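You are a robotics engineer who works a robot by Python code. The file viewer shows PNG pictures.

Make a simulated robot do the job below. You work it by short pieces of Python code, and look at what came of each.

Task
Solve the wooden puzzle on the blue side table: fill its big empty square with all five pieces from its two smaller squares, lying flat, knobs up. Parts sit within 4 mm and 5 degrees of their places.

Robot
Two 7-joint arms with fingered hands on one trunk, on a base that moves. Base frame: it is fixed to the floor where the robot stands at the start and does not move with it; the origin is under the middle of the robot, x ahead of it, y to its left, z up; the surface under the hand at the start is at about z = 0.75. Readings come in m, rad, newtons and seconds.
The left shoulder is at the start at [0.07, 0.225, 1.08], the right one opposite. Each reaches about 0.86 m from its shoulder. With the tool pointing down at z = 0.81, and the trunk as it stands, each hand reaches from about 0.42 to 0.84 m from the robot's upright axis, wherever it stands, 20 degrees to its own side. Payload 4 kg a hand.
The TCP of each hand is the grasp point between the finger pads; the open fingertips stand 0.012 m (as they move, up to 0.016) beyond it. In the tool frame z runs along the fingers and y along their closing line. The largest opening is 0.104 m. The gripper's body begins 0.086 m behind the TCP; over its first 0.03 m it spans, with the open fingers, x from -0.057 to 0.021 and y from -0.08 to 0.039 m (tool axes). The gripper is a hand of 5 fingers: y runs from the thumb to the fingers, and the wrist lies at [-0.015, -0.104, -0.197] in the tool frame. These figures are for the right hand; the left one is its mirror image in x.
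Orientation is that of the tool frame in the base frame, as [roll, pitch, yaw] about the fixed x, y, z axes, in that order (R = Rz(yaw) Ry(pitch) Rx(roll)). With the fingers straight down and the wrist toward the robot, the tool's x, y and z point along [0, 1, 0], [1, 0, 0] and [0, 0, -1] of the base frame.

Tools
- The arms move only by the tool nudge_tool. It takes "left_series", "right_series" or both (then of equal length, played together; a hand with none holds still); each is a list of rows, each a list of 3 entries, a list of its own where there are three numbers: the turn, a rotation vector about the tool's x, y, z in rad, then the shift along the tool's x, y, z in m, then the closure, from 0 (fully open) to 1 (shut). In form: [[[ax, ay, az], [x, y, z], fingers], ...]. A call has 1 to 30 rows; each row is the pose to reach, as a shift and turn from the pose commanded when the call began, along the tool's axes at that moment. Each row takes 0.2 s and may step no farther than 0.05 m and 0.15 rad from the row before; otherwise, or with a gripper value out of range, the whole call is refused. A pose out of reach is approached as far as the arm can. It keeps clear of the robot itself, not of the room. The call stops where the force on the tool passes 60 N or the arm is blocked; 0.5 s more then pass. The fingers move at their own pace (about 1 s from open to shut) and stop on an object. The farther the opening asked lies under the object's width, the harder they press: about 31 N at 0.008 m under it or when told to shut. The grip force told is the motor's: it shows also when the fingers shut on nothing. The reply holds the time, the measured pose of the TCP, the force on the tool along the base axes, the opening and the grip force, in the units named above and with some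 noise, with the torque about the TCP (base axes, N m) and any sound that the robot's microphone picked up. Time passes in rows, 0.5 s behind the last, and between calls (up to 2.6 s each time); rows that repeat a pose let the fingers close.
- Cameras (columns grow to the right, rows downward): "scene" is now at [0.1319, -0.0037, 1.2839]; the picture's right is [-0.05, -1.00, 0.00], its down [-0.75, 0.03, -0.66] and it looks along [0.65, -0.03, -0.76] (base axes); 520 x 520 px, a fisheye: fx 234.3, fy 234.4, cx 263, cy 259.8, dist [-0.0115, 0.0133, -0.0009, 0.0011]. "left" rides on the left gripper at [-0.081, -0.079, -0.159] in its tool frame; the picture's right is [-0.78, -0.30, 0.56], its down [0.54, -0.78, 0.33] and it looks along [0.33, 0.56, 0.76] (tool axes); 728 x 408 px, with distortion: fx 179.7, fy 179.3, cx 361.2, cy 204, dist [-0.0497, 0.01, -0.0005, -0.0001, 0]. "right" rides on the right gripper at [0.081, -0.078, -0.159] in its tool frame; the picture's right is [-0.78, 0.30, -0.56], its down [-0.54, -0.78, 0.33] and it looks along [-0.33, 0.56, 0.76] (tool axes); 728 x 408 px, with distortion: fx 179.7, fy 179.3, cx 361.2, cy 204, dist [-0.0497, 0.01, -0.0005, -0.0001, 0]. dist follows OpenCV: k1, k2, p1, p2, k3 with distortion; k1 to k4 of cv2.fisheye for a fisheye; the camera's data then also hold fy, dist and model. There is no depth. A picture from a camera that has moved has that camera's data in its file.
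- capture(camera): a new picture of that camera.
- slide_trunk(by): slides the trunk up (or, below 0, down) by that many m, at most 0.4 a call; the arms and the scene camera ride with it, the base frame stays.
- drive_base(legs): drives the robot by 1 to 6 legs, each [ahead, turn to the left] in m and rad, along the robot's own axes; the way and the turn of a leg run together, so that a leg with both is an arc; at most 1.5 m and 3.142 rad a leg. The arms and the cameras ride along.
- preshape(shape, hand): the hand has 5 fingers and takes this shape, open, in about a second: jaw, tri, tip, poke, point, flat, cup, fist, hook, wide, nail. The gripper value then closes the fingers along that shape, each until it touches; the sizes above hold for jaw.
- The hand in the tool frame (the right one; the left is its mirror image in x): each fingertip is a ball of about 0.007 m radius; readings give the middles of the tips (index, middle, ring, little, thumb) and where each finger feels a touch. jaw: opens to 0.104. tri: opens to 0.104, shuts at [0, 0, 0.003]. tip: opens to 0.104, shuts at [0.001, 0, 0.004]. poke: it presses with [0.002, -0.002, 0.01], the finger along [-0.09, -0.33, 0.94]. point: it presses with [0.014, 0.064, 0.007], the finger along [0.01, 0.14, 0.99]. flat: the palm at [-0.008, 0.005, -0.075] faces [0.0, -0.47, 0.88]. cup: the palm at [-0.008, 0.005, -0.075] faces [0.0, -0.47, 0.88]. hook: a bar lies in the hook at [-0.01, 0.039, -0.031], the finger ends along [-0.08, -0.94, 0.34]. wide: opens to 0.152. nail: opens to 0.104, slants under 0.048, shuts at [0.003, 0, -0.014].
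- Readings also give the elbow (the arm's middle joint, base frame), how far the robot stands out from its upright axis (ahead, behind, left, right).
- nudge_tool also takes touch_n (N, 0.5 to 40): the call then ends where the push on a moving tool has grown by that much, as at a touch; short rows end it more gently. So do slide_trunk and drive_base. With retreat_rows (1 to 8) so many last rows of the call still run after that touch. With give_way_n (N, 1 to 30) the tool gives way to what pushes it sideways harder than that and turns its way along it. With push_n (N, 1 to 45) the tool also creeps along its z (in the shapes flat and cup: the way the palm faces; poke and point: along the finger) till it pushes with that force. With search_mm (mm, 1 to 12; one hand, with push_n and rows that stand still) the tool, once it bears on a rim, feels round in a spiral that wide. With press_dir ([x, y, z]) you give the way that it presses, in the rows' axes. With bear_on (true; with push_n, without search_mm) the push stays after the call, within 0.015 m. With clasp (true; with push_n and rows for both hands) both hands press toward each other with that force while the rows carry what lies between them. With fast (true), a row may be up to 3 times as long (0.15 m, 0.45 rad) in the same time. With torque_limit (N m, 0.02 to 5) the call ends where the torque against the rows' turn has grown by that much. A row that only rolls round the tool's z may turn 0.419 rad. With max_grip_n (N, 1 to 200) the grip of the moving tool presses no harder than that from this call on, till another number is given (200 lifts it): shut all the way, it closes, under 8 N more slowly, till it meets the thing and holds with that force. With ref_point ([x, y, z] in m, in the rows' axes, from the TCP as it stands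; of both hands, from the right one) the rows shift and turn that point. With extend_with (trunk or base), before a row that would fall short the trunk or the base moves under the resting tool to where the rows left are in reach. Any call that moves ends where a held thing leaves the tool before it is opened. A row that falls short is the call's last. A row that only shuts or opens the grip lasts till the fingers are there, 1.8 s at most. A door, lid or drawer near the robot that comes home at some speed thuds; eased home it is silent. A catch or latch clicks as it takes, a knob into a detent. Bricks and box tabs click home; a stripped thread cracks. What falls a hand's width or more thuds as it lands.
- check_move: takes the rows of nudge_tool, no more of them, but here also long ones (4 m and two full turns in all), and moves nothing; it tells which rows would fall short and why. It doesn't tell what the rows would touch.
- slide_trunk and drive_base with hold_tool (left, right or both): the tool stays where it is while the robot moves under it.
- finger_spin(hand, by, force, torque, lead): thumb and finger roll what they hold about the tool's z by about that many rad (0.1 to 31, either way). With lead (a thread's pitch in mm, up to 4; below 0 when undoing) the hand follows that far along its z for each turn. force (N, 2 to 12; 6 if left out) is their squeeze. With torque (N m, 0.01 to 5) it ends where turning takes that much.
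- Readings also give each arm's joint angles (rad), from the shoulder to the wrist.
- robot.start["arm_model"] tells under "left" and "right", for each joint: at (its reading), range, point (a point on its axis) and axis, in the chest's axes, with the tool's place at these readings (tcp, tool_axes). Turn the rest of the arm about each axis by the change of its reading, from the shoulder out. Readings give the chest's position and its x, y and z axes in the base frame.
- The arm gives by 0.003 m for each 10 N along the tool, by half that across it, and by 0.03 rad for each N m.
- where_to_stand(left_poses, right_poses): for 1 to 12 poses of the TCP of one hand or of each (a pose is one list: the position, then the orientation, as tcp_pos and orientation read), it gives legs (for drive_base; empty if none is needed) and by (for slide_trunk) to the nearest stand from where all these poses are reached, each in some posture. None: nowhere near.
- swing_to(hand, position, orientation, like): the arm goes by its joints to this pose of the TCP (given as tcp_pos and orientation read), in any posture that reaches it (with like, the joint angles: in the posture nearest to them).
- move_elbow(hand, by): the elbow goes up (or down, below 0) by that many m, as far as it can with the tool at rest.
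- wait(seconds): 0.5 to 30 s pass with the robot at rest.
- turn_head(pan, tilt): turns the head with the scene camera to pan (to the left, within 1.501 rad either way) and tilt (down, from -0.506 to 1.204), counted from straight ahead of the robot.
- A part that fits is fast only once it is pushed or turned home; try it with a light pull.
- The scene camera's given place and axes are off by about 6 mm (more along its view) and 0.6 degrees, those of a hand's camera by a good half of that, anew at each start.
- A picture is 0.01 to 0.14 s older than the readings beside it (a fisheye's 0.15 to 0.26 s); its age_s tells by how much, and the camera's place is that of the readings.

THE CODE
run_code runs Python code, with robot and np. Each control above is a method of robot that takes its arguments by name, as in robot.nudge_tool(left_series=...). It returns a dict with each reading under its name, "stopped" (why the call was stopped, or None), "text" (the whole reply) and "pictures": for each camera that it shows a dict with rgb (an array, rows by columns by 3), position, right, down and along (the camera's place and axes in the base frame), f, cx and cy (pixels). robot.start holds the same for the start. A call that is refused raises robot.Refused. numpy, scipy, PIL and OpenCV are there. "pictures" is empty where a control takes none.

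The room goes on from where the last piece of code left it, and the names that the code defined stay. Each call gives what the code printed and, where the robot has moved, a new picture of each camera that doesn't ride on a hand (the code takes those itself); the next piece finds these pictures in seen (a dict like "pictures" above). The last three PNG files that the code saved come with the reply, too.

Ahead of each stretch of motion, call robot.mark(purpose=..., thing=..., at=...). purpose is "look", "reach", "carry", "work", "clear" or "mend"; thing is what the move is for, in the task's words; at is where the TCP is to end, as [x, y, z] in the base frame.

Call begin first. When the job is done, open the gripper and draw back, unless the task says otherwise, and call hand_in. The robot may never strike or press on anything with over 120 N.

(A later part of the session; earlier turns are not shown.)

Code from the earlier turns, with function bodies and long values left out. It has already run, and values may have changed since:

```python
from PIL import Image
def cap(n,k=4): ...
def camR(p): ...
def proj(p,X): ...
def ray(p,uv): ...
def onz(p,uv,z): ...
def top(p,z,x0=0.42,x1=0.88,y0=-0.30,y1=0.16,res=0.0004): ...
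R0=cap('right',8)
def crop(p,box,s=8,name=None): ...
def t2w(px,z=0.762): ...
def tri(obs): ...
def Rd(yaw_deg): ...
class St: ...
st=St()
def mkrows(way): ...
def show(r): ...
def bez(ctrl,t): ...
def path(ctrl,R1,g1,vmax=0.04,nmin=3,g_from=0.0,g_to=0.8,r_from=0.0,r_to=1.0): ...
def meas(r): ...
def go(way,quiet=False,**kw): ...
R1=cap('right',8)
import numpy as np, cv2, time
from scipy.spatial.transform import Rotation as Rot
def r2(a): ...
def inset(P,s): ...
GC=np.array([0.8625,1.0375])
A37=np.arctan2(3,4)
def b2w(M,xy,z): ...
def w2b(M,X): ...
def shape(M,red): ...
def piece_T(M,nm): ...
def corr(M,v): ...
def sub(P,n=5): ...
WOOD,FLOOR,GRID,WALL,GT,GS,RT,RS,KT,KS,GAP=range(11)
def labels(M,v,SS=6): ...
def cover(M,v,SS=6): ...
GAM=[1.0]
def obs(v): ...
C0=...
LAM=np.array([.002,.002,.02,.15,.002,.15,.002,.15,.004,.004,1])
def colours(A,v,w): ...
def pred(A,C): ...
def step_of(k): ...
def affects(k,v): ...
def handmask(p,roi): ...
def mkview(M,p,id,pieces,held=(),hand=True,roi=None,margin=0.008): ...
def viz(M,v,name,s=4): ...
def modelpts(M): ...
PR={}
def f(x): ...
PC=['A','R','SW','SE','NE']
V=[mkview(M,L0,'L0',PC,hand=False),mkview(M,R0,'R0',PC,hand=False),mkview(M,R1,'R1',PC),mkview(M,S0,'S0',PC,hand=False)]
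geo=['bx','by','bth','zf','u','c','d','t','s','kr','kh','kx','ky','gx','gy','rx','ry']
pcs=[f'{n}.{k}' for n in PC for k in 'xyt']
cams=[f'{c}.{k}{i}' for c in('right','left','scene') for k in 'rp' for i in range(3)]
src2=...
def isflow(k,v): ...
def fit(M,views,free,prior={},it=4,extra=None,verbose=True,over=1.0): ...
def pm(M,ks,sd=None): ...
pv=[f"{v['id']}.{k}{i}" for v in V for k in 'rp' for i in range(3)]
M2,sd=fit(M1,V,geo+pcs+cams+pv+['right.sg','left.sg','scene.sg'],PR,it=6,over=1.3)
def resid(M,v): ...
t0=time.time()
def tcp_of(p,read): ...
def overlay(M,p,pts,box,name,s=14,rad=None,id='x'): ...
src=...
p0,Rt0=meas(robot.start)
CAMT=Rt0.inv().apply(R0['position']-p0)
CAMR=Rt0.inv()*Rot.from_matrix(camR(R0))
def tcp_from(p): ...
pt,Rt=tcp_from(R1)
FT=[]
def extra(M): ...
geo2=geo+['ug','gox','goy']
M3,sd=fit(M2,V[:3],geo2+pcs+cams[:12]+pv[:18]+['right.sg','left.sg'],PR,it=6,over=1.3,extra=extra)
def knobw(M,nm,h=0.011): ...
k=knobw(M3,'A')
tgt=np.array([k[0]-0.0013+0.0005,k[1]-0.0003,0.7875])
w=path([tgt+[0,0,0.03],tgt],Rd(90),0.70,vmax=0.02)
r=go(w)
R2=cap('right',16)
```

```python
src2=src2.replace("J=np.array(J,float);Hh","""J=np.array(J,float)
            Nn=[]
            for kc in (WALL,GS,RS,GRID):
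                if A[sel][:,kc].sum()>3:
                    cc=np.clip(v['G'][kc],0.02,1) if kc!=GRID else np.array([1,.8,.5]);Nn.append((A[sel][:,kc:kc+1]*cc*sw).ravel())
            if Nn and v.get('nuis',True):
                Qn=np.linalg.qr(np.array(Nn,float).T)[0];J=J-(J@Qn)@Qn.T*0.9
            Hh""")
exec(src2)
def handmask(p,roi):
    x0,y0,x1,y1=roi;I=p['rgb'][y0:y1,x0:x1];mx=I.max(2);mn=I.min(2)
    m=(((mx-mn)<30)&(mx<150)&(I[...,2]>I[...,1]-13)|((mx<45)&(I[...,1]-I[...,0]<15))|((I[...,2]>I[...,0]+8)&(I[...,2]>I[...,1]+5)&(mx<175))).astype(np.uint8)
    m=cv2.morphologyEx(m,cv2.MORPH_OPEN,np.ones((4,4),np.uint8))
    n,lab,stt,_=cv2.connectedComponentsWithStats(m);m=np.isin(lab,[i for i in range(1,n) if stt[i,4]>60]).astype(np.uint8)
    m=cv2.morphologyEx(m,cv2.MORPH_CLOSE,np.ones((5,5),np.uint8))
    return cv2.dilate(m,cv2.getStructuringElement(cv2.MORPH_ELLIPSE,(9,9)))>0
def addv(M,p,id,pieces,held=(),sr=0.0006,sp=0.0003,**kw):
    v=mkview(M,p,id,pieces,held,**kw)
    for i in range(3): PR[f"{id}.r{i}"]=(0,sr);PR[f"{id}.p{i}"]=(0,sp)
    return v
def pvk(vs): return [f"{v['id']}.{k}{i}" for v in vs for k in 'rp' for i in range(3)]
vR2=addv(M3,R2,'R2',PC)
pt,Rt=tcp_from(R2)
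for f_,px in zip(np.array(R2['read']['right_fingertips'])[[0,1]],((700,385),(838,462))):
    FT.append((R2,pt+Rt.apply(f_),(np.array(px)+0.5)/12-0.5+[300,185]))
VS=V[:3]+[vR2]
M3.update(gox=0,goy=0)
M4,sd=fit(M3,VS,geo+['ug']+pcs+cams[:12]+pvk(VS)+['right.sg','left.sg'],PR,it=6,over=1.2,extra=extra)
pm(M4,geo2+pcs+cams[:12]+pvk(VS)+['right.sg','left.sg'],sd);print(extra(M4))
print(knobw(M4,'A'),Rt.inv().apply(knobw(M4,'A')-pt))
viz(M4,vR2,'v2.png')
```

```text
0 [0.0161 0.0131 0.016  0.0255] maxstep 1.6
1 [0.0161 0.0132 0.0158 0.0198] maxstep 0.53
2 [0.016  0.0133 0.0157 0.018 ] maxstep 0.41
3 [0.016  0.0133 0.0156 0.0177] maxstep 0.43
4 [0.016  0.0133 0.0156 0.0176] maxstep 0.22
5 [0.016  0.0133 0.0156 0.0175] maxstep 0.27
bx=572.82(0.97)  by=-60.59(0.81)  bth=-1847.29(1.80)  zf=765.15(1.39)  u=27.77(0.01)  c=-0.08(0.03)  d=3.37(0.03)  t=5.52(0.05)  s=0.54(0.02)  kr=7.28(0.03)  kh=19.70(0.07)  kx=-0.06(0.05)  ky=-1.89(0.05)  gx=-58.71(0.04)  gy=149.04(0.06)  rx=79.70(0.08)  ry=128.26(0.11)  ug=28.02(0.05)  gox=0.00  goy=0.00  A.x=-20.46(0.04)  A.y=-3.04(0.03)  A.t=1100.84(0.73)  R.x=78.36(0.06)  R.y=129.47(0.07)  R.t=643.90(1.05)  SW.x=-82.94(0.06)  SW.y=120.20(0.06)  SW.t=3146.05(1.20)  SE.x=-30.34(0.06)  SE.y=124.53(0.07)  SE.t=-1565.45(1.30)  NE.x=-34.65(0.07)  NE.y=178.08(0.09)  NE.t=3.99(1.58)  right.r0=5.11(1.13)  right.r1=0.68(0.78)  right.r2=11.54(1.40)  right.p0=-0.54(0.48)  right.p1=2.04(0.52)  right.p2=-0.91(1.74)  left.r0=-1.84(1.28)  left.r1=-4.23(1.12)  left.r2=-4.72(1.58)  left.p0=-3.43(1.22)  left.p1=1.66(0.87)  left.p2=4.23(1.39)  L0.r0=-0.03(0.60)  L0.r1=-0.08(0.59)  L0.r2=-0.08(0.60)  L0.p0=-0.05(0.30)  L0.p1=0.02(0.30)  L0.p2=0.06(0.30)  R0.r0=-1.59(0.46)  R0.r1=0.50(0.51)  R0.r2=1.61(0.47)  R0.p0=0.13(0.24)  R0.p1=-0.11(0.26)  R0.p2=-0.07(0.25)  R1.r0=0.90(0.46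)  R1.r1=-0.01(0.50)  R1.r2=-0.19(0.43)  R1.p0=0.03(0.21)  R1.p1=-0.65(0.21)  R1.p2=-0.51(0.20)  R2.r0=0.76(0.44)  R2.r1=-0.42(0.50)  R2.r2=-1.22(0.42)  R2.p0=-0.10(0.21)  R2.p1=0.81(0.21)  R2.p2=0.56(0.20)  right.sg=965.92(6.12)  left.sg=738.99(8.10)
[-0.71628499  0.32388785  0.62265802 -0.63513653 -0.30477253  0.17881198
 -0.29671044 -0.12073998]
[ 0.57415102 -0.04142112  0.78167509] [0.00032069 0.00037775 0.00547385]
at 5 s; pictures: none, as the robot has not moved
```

View /workdir/runs/start0/v2.png

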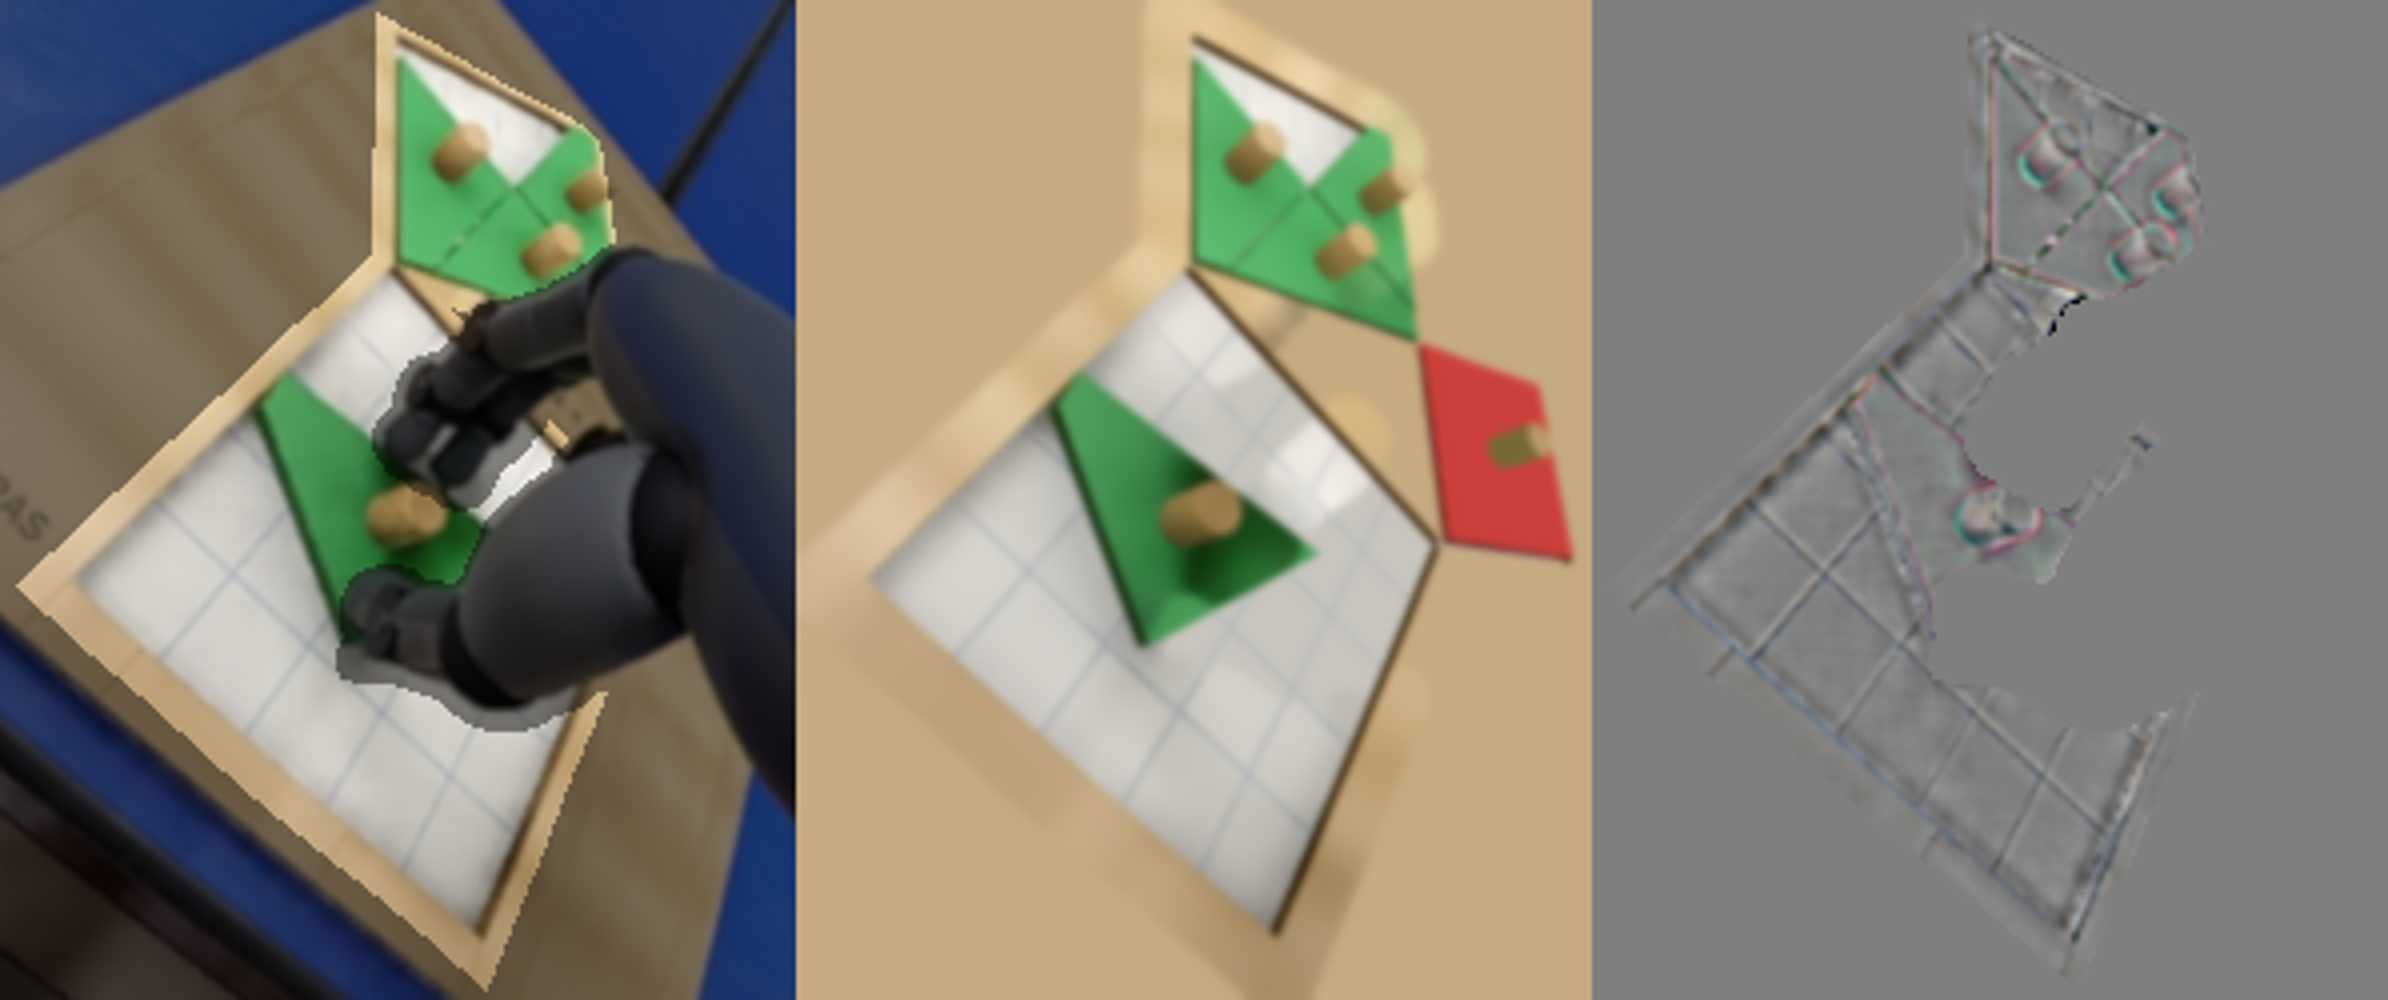

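```python
tgt=st.p+[-0.0003,0.0,-0.0012]
r=go([(tgt,st.R,0.80),(tgt,st.R,1.0),(tgt,st.R,1.0)],max_grip_n=12)
print(r['text'])
ps=[robot.capture(camera='right')['pictures']['right'] for _ in range(5)]
for q in ps: print(q['position'],q['age_s'],tcp_from(q)[0])
R3=cap('right',16);R3['read']=r;print(tcp_from(R3)[0])
crop(R3,(300,185,400,295),12,'a3.png')
```

```text
stopped None
t 7.0
right_tcp_pos [0.5736, -0.0428, 0.7884]
right_orientation [3.14, 0.001, 1.571]
right_wrist_force [0.3, 1.0, 0.9]
right_moment [0.02, 0.0, 0.01]
right_grip_width 0.0089
right_gripper_force 8.3
right_fingertips [[0.0091, 0.01, 0.0043], [-0.0084, 0.0119, 0.0038], [-0.0249, -0.007, -0.0577], [-0.0363, -0.008, -0.0639], [0.0007, -0.0114, 0.0033]]
right_joint angles [1.154, 0.431, -1.34, 1.745, -2.548, 1.466, -1.892]
right_elbow [0.351, -0.3435, 0.9551]
robot x, y, heading [0.0049, -0.0032, -0.001]
chest position [0.0002, -0.0005, 1.0808]
right_touch [[0.0035, 0.0074, 0.0036], [-0.0066, 0.0082, 0.0034], None, None, [-0.0007, -0.0049, 0.0039]]
cmd [ 0.5728 -0.0424  0.7863] [180.   0.  90.]
t: 7.0
left_tcp_pos: [0.4793, 0.1795, 1.0214]
left_orientation: [-3.14, 0.0, 1.573]
left_wrist_force: [0.4, -0.8, 0.9]
left_mean force: [0.14, -0.14, 0.04]
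left_moment: [-0.01, -0.02, -0.03]
left_grip_width: 0.1038
left_gripper_force: 0.0
left_shape: jaw
left_fingertips: [[-0.0062, 0.0583, 0.0028], [0.0109, 0.0596, 0.0032], [0.029, 0.0603, -0.0001], [0.0431, 0.0567, -0.0193], [-0.0001, -0.0589, 0.0012]]
left_joint angles: [1.3, 0.717, -0.728, 2.166, 1.072, -2.011, 1.045]
left_elbow: [0.3222, 0.4315, 1.0289]
right_tcp_pos: [0.5736, -0.0428, 0.7884]
right_orientation: [3.14, 0.001, 1.571]
right_wrist_force: [0.3, 1.0, 0.9]
right_mean force: [0.03, 0.1, 0.25]
right_moment: [0.02, 0.0, 0.01]
right_grip_width: 0.0089
right_gripper_force: 8.3
right_shape: tri
right_fingertips: [[0.0091, 0.01, 0.0043], [-0.0084, 0.0119, 0.0038], [-0.0249, -0.007, -0.0577], [-0.0363, -0.008, -0.0639], [0.0007, -0.0114, 0.0033]]
right_touch: [[0.0035, 0.0074, 0.0036], [-0.0066, 0.0082, 0.0034], -, -, [-0.0007, -0.0049, 0.0039]]
right_joint angles: [1.154, 0.431, -1.34, 1.745, -2.548, 1.466, -1.892]
right_elbow: [0.351, -0.3435, 0.9551]
right joints allow a turn about the tool's z of: [2.443, -0.873]
trunk travel left (down, up): [-0.575, 0.365]
robot x, y, heading: [0.0049, -0.0032, -0.001]
stands out: [0.625, 0.27, 0.51, 0.412]
chest position: [0.0002, -0.0005, 1.0808]
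chest axes: [[1.0, 0.0, -0.0002], [0.0, 1.0, 0.0], [0.0002, 0.0, 1.0]]
head pan, tilt: [-0.045, 0.857]
[0.4954 0.0398 0.9468] 0.033 [ 0.57394432 -0.04139234  0.78706699]
[0.4954 0.0398 0.9468] 0.033 [ 0.57394432 -0.04139234  0.78706699]
[0.4954 0.0398 0.9468] 0.033 [ 0.57394432 -0.04139234  0.78706699]
[0.4954 0.0398 0.9468] 0.033 [ 0.57394432 -0.04139234  0.78706699]
[0.4954 0.0398 0.9468] 0.033 [ 0.57394432 -0.04139234  0.78706699]
[ 0.57394432 -0.04139234  0.78706699]
at 7 s; pictures: scene, a3.png
```

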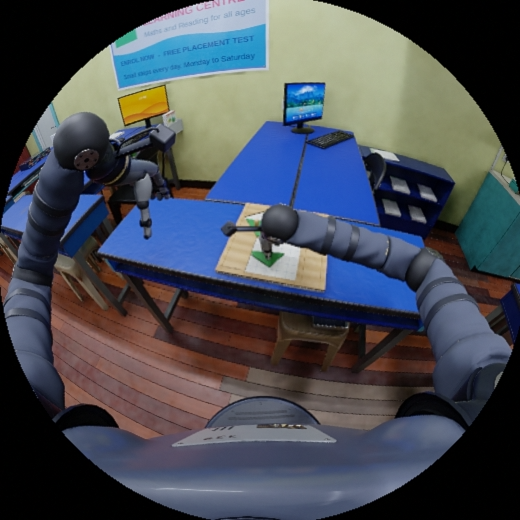

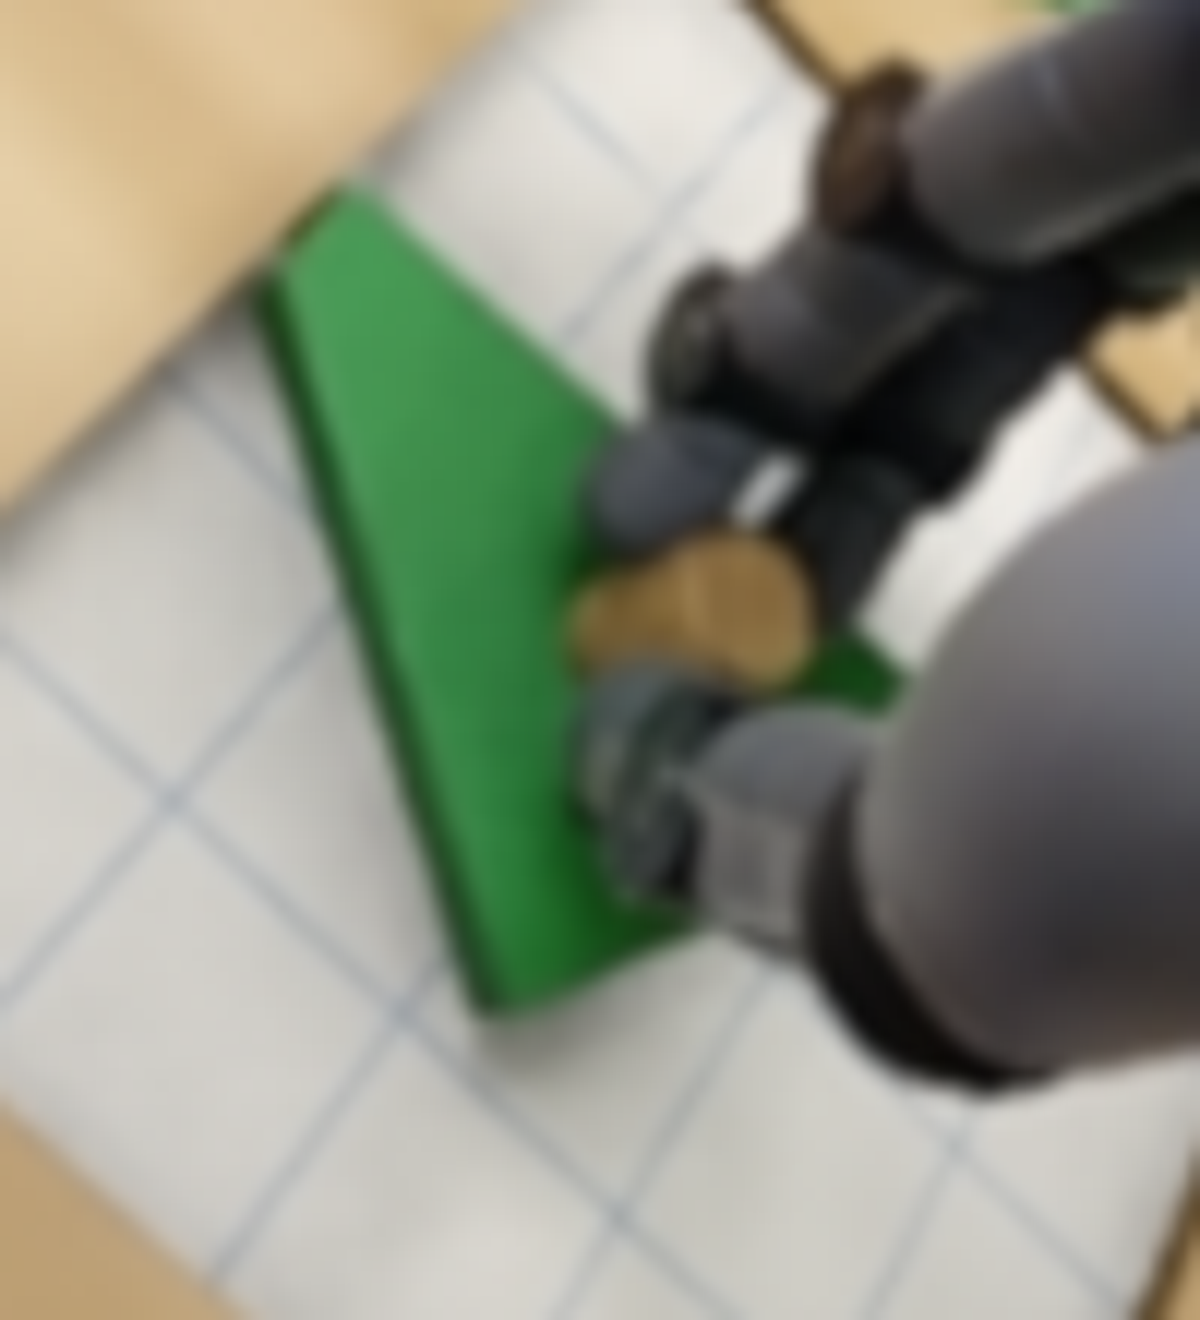

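```python
CAMT=np.array([0.081,-0.078,-0.159])
def byread(p,r):
    q=dict(p);pt=np.array(r['right_tcp_pos']);Rt=Rot.from_matrix(camR(p))*CAMR.inv()
    q['position']=pt+Rt.apply(CAMT);q['tcp']=pt;q['Rt']=Rt;q['read']=r
    return q
R0r,R1r,R2r,R3r=byread(R0,robot.start),byread(R1,R1['read']),byread(R2,R2['read']),byread(R3,R3['read'])
for q in (R0r,R1r,R2r,R3r): print(q['Rt'].as_euler('xyz').round(4),q['read']['right_orientation'])
V[1]['p']=R0r;V[2]['p']=R1r;vR2['p']=R2r
FT=[(q,q['tcp']+q['Rt'].apply(q['read']['right_fingertips'][i]),FT[j][2]) for j,(q,i) in enumerate(((R1r,0),(R1r,1),(R2r,0),(R2r,1)))]
M5=dict(M4)
for k in pvk(VS): M5[k]=0
M5['zf']+=0.001;M5['by']-=0.001;M5['goy']=-0.001
M5,sd=fit(M5,VS,['bx','by','bth','zf']+cams[:12]+pvk(VS),PR,it=5,extra=extra)
M5,sd=fit(M5,VS,geo2+pcs+cams[:12]+pvk(VS)+['right.sg','left.sg'],PR,it=3,over=1.2,extra=extra)
pm(M5,geo2+pcs+cams[:12]+pvk(VS)+['right.sg','left.sg'],sd);print(extra(M5))
print(knobw(M5,'A'),R2r['Rt'].inv().apply(knobw(M5,'A')-R2r['tcp']))
```

```text
[3.140e+00 1.000e-03 1.571e+00] [3.14, 0.001, 1.571]
[3.1393e+00 1.1000e-03 1.5711e+00] [3.14, 0.001, 1.571]
[3.1398e+00 1.4000e-03 1.5713e+00] [3.14, 0.001, 1.571]
[3.1393e+00 1.1000e-03 1.5714e+00] [3.14, 0.001, 1.571]
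0 [0.022  0.0157 0.0178 0.0177] maxstep 1.54
1 [0.0189 0.0142 0.0164 0.0174] maxstep 0.44
2 [0.0171 0.0137 0.0159 0.0173] maxstep 0.31
3 [0.0163 0.0134 0.0157 0.0173] maxstep 0.37
4 [0.0161 0.0135 0.0158 0.0173] maxstep 0.27
0 [0.0161 0.0135 0.0157 0.0173] maxstep 1.02
1 [0.016  0.0134 0.0156 0.017 ] maxstep 0.37
2 [0.0159 0.0135 0.0156 0.017 ] maxstep 0.16
bx=573.04(0.97)  by=-61.23(0.81)  bth=-1845.65(1.80)  zf=766.33(1.39)  u=27.80(0.01)  c=-0.23(0.03)  d=3.29(0.03)  t=5.45(0.05)  s=0.59(0.02)  kr=7.26(0.03)  kh=19.69(0.07)  kx=-0.07(0.05)  ky=-1.93(0.05)  gx=-58.59(0.04)  gy=148.93(0.05)  rx=79.71(0.08)  ry=128.03(0.09)  ug=27.65(0.05)  gox=0.10(0.07)  goy=-1.18(0.08)  A.x=-20.42(0.04)  A.y=-3.06(0.03)  A.t=1100.57(0.72)  R.x=78.40(0.07)  R.y=129.43(0.07)  R.t=645.10(1.28)  SW.x=-82.86(0.06)  SW.y=120.13(0.06)  SW.t=3145.74(1.24)  SE.x=-30.27(0.06)  SE.y=124.44(0.06)  SE.t=-1567.87(1.39)  NE.x=-34.62(0.06)  NE.y=178.03(0.09)  NE.t=1.40(1.30)  right.r0=6.53(1.13)  right.r1=-0.32(0.79)  right.r2=11.22(1.40)  right.p0=0.11(0.47)  right.p1=2.12(0.52)  right.p2=-0.93(1.74)  left.r0=-1.42(1.28)  left.r1=-4.65(1.13)  left.r2=-6.71(1.57)  left.p0=-2.90(1.21)  left.p1=1.47(0.86)  left.p2=3.65(1.40)  L0.r0=-0.03(0.60)  L0.r1=-0.08(0.59)  L0.r2=-0.12(0.60)  L0.p0=-0.04(0.30)  L0.p1=0.02(0.30)  L0.p2=0.05(0.30)  R0.r0=-1.32(0.46)  R0.r1=0.92(0.51)  R0.r2=1.75(0.47)  R0.p0=0.64(0.24)  R0.p1=-0.08(0.26)  R0.p2=-0.48(0.25)  R1.r0=0.36(0.46)  R1.r1=-0.27(0.50)  R1.r2=-0.20(0.43)  R1.p0=-0.13(0.21)  R1.p1=-0.23(0.21)  R1.p2=0.43(0.20)  R2.r0=1.06(0.44)  R2.r1=-0.62(0.50)  R2.r2=-1.36(0.42)  R2.p0=-0.46(0.21)  R2.p1=0.36(0.21)  R2.p2=0.04(0.20)  right.sg=960.86(6.12)  left.sg=737.15(8.11)
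[-0.69959773  0.31359656  0.70759366 -0.59091333 -0.29350748  0.18428193
 -0.22242297 -0.06715809]
[ 0.5742745  -0.04211663  0.7827811 ] [0.00089072 0.00076477 0.00561907]
at 7 s; pictures: none, as the robot has not moved
```

```python
src=src.replace("+[M['gox'],M['goy']],zf),GRID,8)","+[M['gox'],M['goy']],zf+M.get('gz',0)),GRID,8)")
_h=handmask;exec(src);handmask=_h
C0[GRID]=np.array([140,160,190])/255; LAM[GRID]=0.005
ALPHA=[0.25]
src2b=src2.replace("J=np.array(J,float)\n","""J=np.array(J,float)
            gr=v['G'][FLOOR]/np.linalg.norm(v['G'][FLOOR]);Pm=(np.eye(3)-(1-ALPHA[0])*np.outer(gr,gr))*2
            J=(J.reshape(len(J),-1,3)@Pm).reshape(len(J),-1);r=r@Pm
""").replace("Nn.append((A[sel][:,kc:kc+1]*cc*sw).ravel())","Nn.append((A[sel][:,kc:kc+1]*(cc@Pm)*sw).ravel())").replace("e=np.linalg.norm(r,axis=2)","e=np.linalg.norm(r-0.5*r.mean(2,keepdims=True),axis=2)")
exec(src2b)
M6=dict(M5);M6.update(gox=0,goy=0,gz=-0.001,c=0.0003)
t0=time.time()
M6,sd=fit(M6,VS,geo2+['gz']+pcs+cams[:12]+pvk(VS)+['right.sg','left.sg'],PR,it=6,over=1.4,extra=extra)
pm(M6,geo2+['gz']+pcs+cams[:12]+pvk(VS)+['right.sg','left.sg'],sd);print(extra(M6),time.time()-t0)
viz(M6,vR2,'v2.png')
```

```text
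0 [0.0198 0.0148 0.0179 0.021 ] maxstep 3.86
1 [0.0197 0.0153 0.0179 0.0196] maxstep 1.28
2 [0.0202 0.0155 0.0182 0.0199] maxstep 0.53
3 [0.0206 0.0157 0.0183 0.0201] maxstep 0.54
4 [0.0206 0.0157 0.0185 0.0202] maxstep 0.63
5 [0.0207 0.0157 0.0185 0.0203] maxstep 0.74
bx=572.23(0.97)  by=-61.43(0.81)  bth=-1845.72(1.87)  zf=767.30(1.40)  u=27.81(0.02)  c=-0.31(0.05)  d=3.61(0.04)  t=6.63(0.06)  s=0.99(0.03)  kr=7.33(0.02)  kh=19.20(0.08)  kx=0.06(0.04)  ky=-1.79(0.05)  gx=-58.29(0.08)  gy=148.80(0.08)  rx=79.56(0.13)  ry=127.16(0.15)  ug=27.75(0.08)  gox=0.27(0.13)  goy=-0.34(0.16)  gz=-1.10(0.25)  A.x=-20.45(0.05)  A.y=-3.23(0.04)  A.t=1101.85(1.05)  R.x=78.01(0.08)  R.y=128.35(0.09)  R.t=645.69(1.50)  SW.x=-82.37(0.08)  SW.y=119.20(0.08)  SW.t=3144.62(1.54)  SE.x=-30.38(0.08)  SE.y=123.85(0.10)  SE.t=-1565.63(2.14)  NE.x=-34.71(0.09)  NE.y=176.92(0.12)  NE.t=0.66(2.06)  right.r0=4.45(1.20)  right.r1=1.29(0.85)  right.r2=10.24(1.45)  right.p0=-0.24(0.48)  right.p1=1.67(0.52)  right.p2=-1.22(1.74)  left.r0=-1.40(1.34)  left.r1=-3.48(1.22)  left.r2=-7.05(1.65)  left.p0=-2.48(1.23)  left.p1=1.32(0.89)  left.p2=3.78(1.40)  L0.r0=-0.02(0.60)  L0.r1=-0.06(0.60)  L0.r2=-0.13(0.60)  L0.p0=-0.04(0.30)  L0.p1=0.02(0.30)  L0.p2=0.05(0.30)  R0.r0=-0.18(0.48)  R0.r1=0.04(0.52)  R0.r2=1.02(0.48)  R0.p0=-0.01(0.24)  R0.p1=-0.22(0.27)  R0.p2=-0.24(0.26)  R1.r0=0.27(0.47)  R1.r1=0.19(0.51)  R1.r2=-0.16(0.44)  R1.p0=0.11(0.21)  R1.p1=-0.02(0.22)  R1.p2=0.45(0.20)  R2.r0=-0.03(0.46)  R2.r1=-0.16(0.51)  R2.r2=-0.68(0.44)  R2.p0=-0.05(0.21)  R2.p1=0.29(0.22)  R2.p2=-0.23(0.21)  right.sg=1166.99(8.44)  left.sg=1031.19(12.22)
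[-0.68580011  0.31441161  0.67472963 -0.60645175 -0.27900477  0.18275202
 -0.25131046 -0.08531416] 134.44748616218567
at 7 s; pictures: none, as the robot has not moved
```

View /workdir/runs/start0/v2.png

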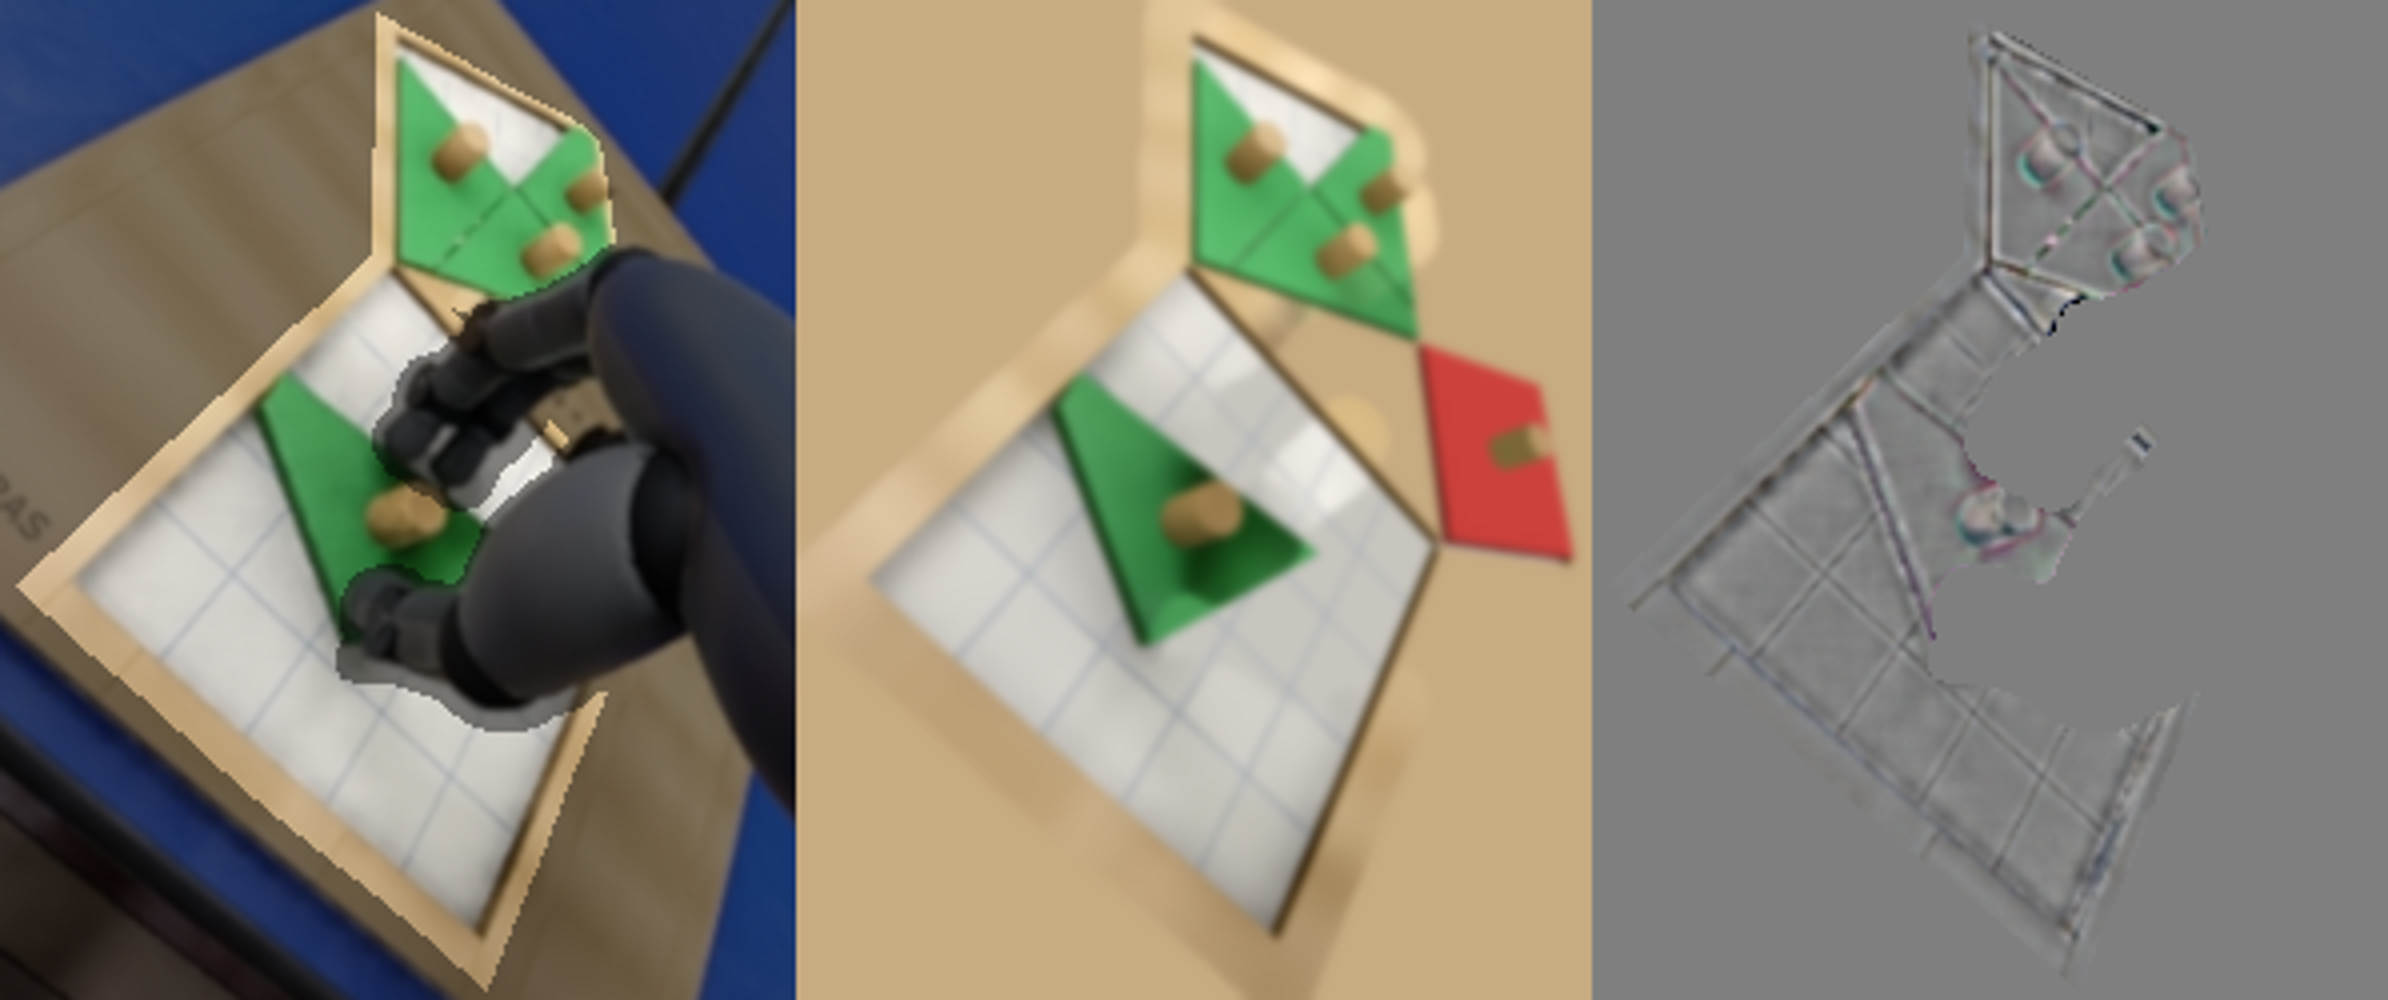

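```python
MM=dict(M6)
def pose_keys(nm,full=True): return [f'{nm}.{k}' for k in ('xytzab' if full else 'xyt')]
def held_fit(M,q,id,pieces,nm,pri,it=6,others=()):
    M=dict(M);v=addv(M,q,id,pieces,held=(nm,),sr=0.0008,sp=0.0005)
    P=dict(PR);P.update(pri)
    M,sd=fit(M,[v],pose_keys(nm)+pvk([v])+list(others),P,it=it,verbose=False,over=1.2)
    pm(M,pose_keys(nm)+list(others),sd);pm(M,pvk([v]))
    return M,v
def inhand(M,v,nm):
    # piece pose in the tool frame, as the camera sees it
    R,o=piece_T(M,nm);pc=corr(M,v);p0=corr(M,dict(p=v['p'],id='none'))
    D=camR(p0)@camR(pc).T;o2=p0['position']+D@(o-pc['position']);R2_=D@R
    Rt=v['p']['Rt'];return Rt.inv()*Rot.from_matrix(R2_),Rt.inv().apply(o2-v['p']['tcp'])
M7,vR3=held_fit(MM,R3r,'R3',PC,'A',{'A.z':(0.0003,0.0005),'A.a':(0,0.02),'A.b':(0,0.02)})
Rh,oh=inhand(M7,vR3,'A');print(np.degrees(Rh.as_euler('xyz')),oh)
viz(M7,vR3,'v2.png')
```

```text
A.x=-20.56(0.13)  A.y=-4.42(0.14)  A.t=1036.07(5.63)  A.z=0.55(0.26)  A.a=1.83(8.44)  A.b=12.22(9.67)
R3.r0=0.04  R3.r1=-0.14  R3.r2=-0.81  R3.p0=-0.09  R3.p1=0.28  R3.p2=-0.22
[-179.36898889   -0.40633345  136.46008448] [0.00239356 0.00028393 0.02057056]
at 7 s; pictures: none, as the robot has not moved
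```

View /workdir/runs/start0/v2.png

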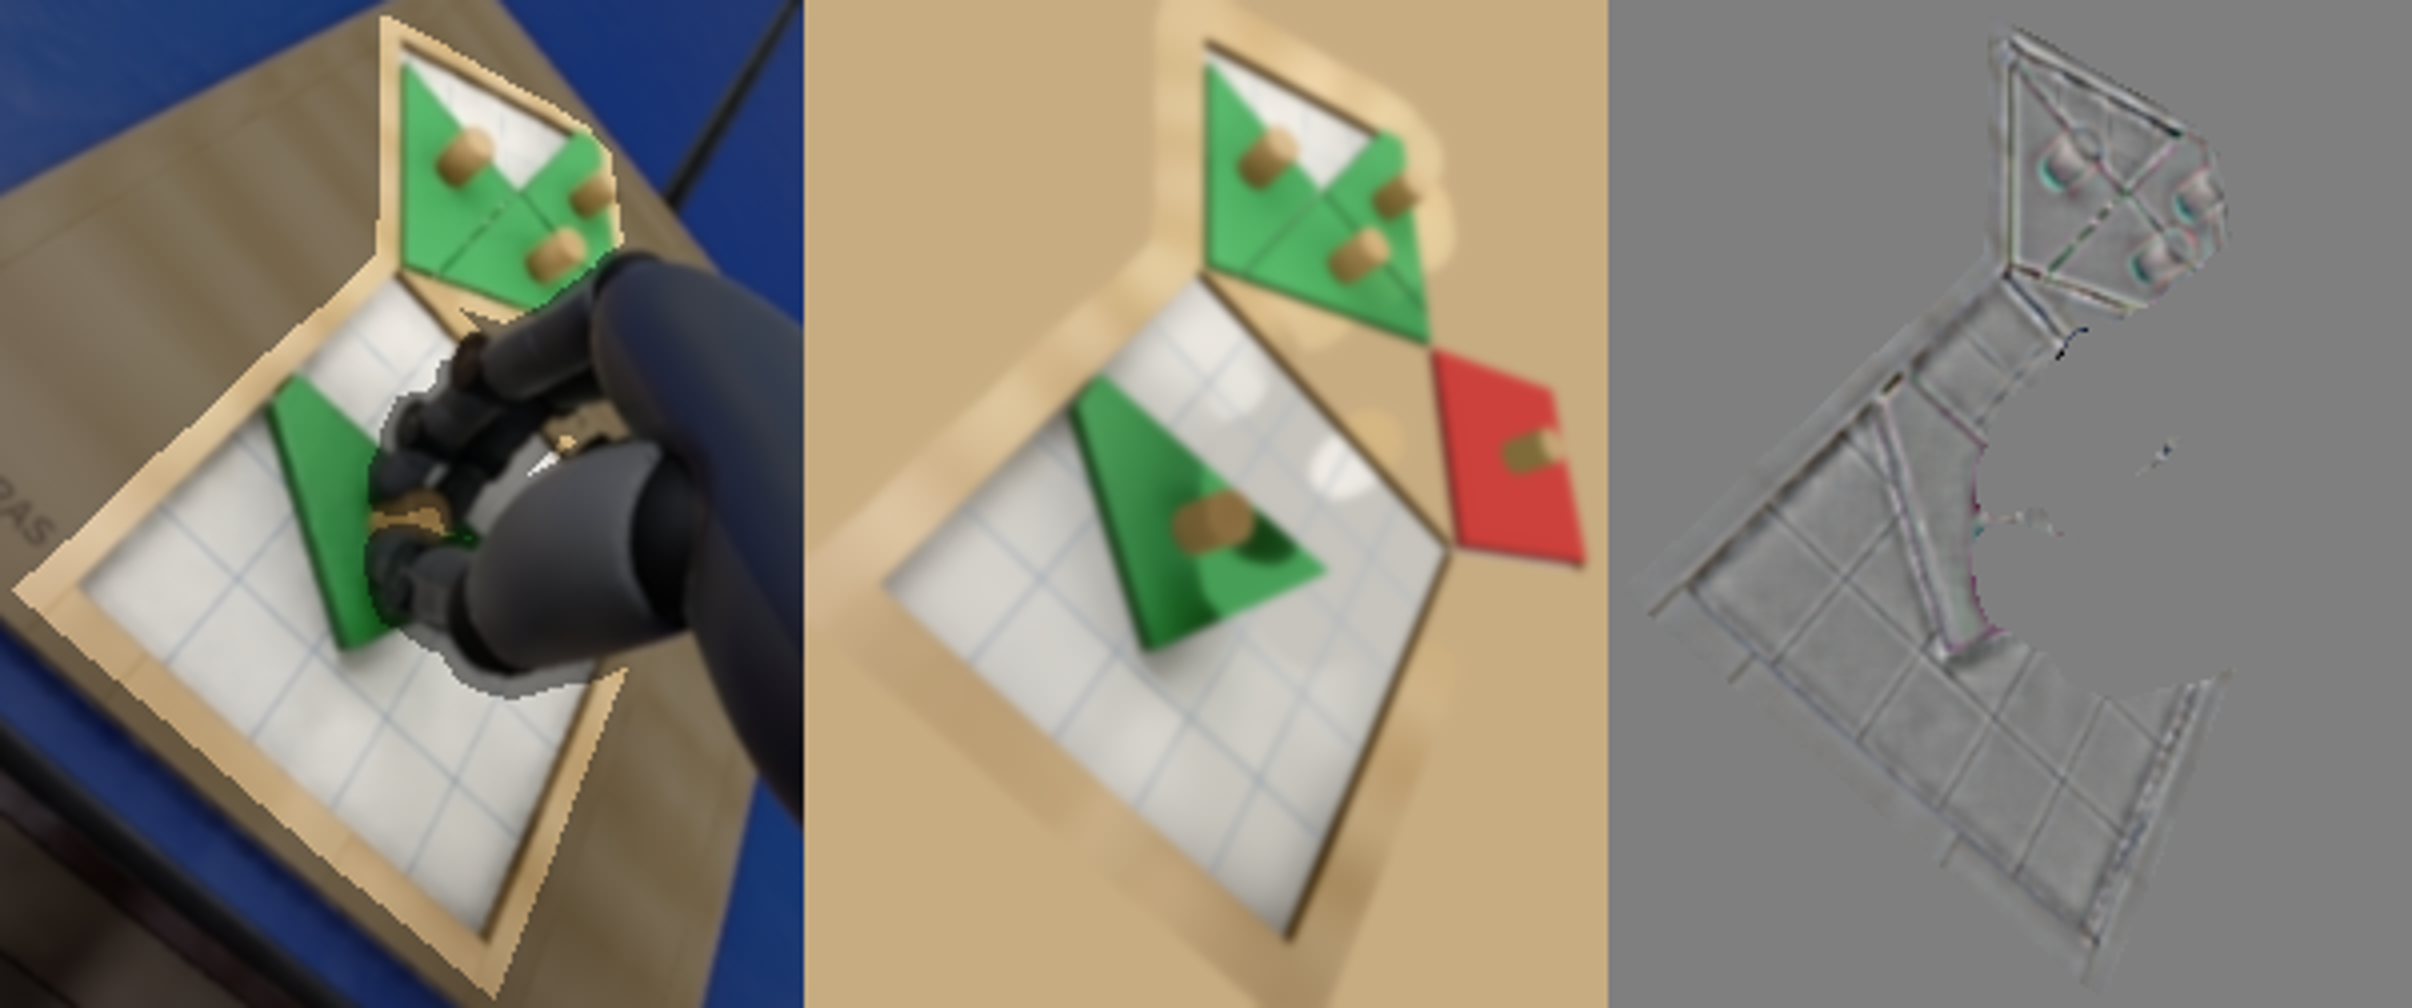

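```python
CORN={'sw':0,'se':1,'ne':2,'nw':3}
def slot(M,c,off=(0,0)):
    if c=='mid': return np.array(off,float),A37
    a=CORN[c]*np.pi/2
    return r2(a)@((GC-2.5)*M['u']+np.array(off)),a
def tcp_for(M,xy,t,z,Rh,oh,level=True):
    Rp=Rot.from_euler('z',M['bth']+t);o=b2w(M,xy,M['zf']+z)[0]
    Rt=Rp*Rh.inv()
    if not level: Rt=Rd(np.degrees(Rt.as_euler('xyz')[2]))
    return o-Rt.apply(oh),Rt
def setpose(M,nm,pt,Rt,Rh,oh):
    o=pt+Rt.apply(oh);M[nm+'.x'],M[nm+'.y']=w2b(M,o)[0];M[nm+'.z']=o[2]-M['zf']
    Rb=Rot.from_euler('z',-M['bth'])*Rt*Rh;zv=Rb.apply([0,0,1]);ax=np.cross([0,0,1],zv)
    M[nm+'.a'],M[nm+'.b']=ax[:2];M[nm+'.t']=(Rot.from_rotvec(ax).inv()*Rb).as_euler('xyz')[2]
def look(r,k=12):
    return byread(cap('right',k),r)
xy,t=slot(MM,'se',(0.002,0.002))
pt,Rt=tcp_for(MM,xy,t,0.008,Rh,oh,level=False);print(pt,np.degrees(Rt.as_euler('xyz')))
robot.mark(purpose='carry',thing='green piece to the near right corner of the big square',at=list(map(float,pt-[0,0,0.008])))
w=path([st.p+[0,0,0.03],pt+[0,0,0.02],pt],Rt,1.0,vmax=0.022,r_from=0.1,r_to=0.95)
print(len(w),robot.check_move(right_series=mkrows(w))['text'])
r=go(w)
R4=look(r);crop(R4,(280,170,410,310),9,'a4.png')
M8=dict(MM);setpose(M8,'A',R4['tcp'],R4['Rt'],Rh,oh);pm(M8,pose_keys('A'));print(xy,t)
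M8,vR4=held_fit(M8,R4,'R4',PC,'A',{'A.z':(M8['A.z'],0.0005),'A.a':(M8['A.a'],0.02),'A.b':(M8['A.b'],0.02)})
Rh2,oh2=inhand(M8,vR4,'A');print(np.degrees(Rh2.as_euler('xyz')),oh2)
viz(M8,vR4,'v2.png')
```

```text
[ 0.52081122 -0.08903091  0.79586707] [180.           0.         120.71151601]
9 every row is in reach
right fingertips at the last pose, as now bent (base frame): [[0.524, -0.076, 0.793], [0.535, -0.091, 0.793], [0.527, -0.114, 0.855], [0.532, -0.124, 0.861], [0.51, -0.094, 0.794]]
stopped None
t 9.1
right_tcp_pos [0.5201, -0.0897, 0.7965]
right_orientation [3.14, 0.001, 2.105]
right_wrist_force [0.1, 0.4, -0.2]
right_moment [-0.01, 0.02, 0.02]
right_grip_width 0.0089
right_gripper_force 8.1
right_fingertips [[0.0086, 0.0096, 0.0028], [-0.0087, 0.0114, 0.0048], [-0.0251, -0.0036, -0.0656], [-0.0367, -0.0051, -0.0708], [0.0007, -0.0114, 0.0033]]
right_joint angles [1.136, 0.745, -1.318, 1.984, -2.293, 1.143, -2.416]
right_elbow [0.3026, -0.4331, 0.9759]
robot x, y, heading [0.0049, -0.0032, -0.001]
chest position [-0.0004, -0.0001, 1.0792]
right_touch [[0.0052, 0.007, 0.0028], [-0.0069, 0.0076, 0.0039], None, None, [-0.0003, -0.0053, 0.0031]]
cmd [ 0.5208 -0.089   0.7959] [180.     0.   120.71]
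A.x=39.48  A.y=-43.96  A.t=1568.75  A.z=8.63  A.a=-3.49  A.b=12.20
[ 0.0386697  -0.04353616] 1.5707963267948966
A.x=37.19(0.12)  A.y=-43.09(0.15)  A.t=1563.18(5.52)  A.z=9.44(0.28)  A.a=-8.41(8.47)  A.b=40.52(10.64)
R4.r0=1.87  R4.r1=1.48  R4.r2=0.96  R4.p0=0.33  R4.p1=-2.55  R4.p2=-0.29
[-177.85479604   -0.80766578  136.7602047 ] [0.00217942 0.00018039 0.02124179]
at 9 s; pictures: scene, a4.png
```

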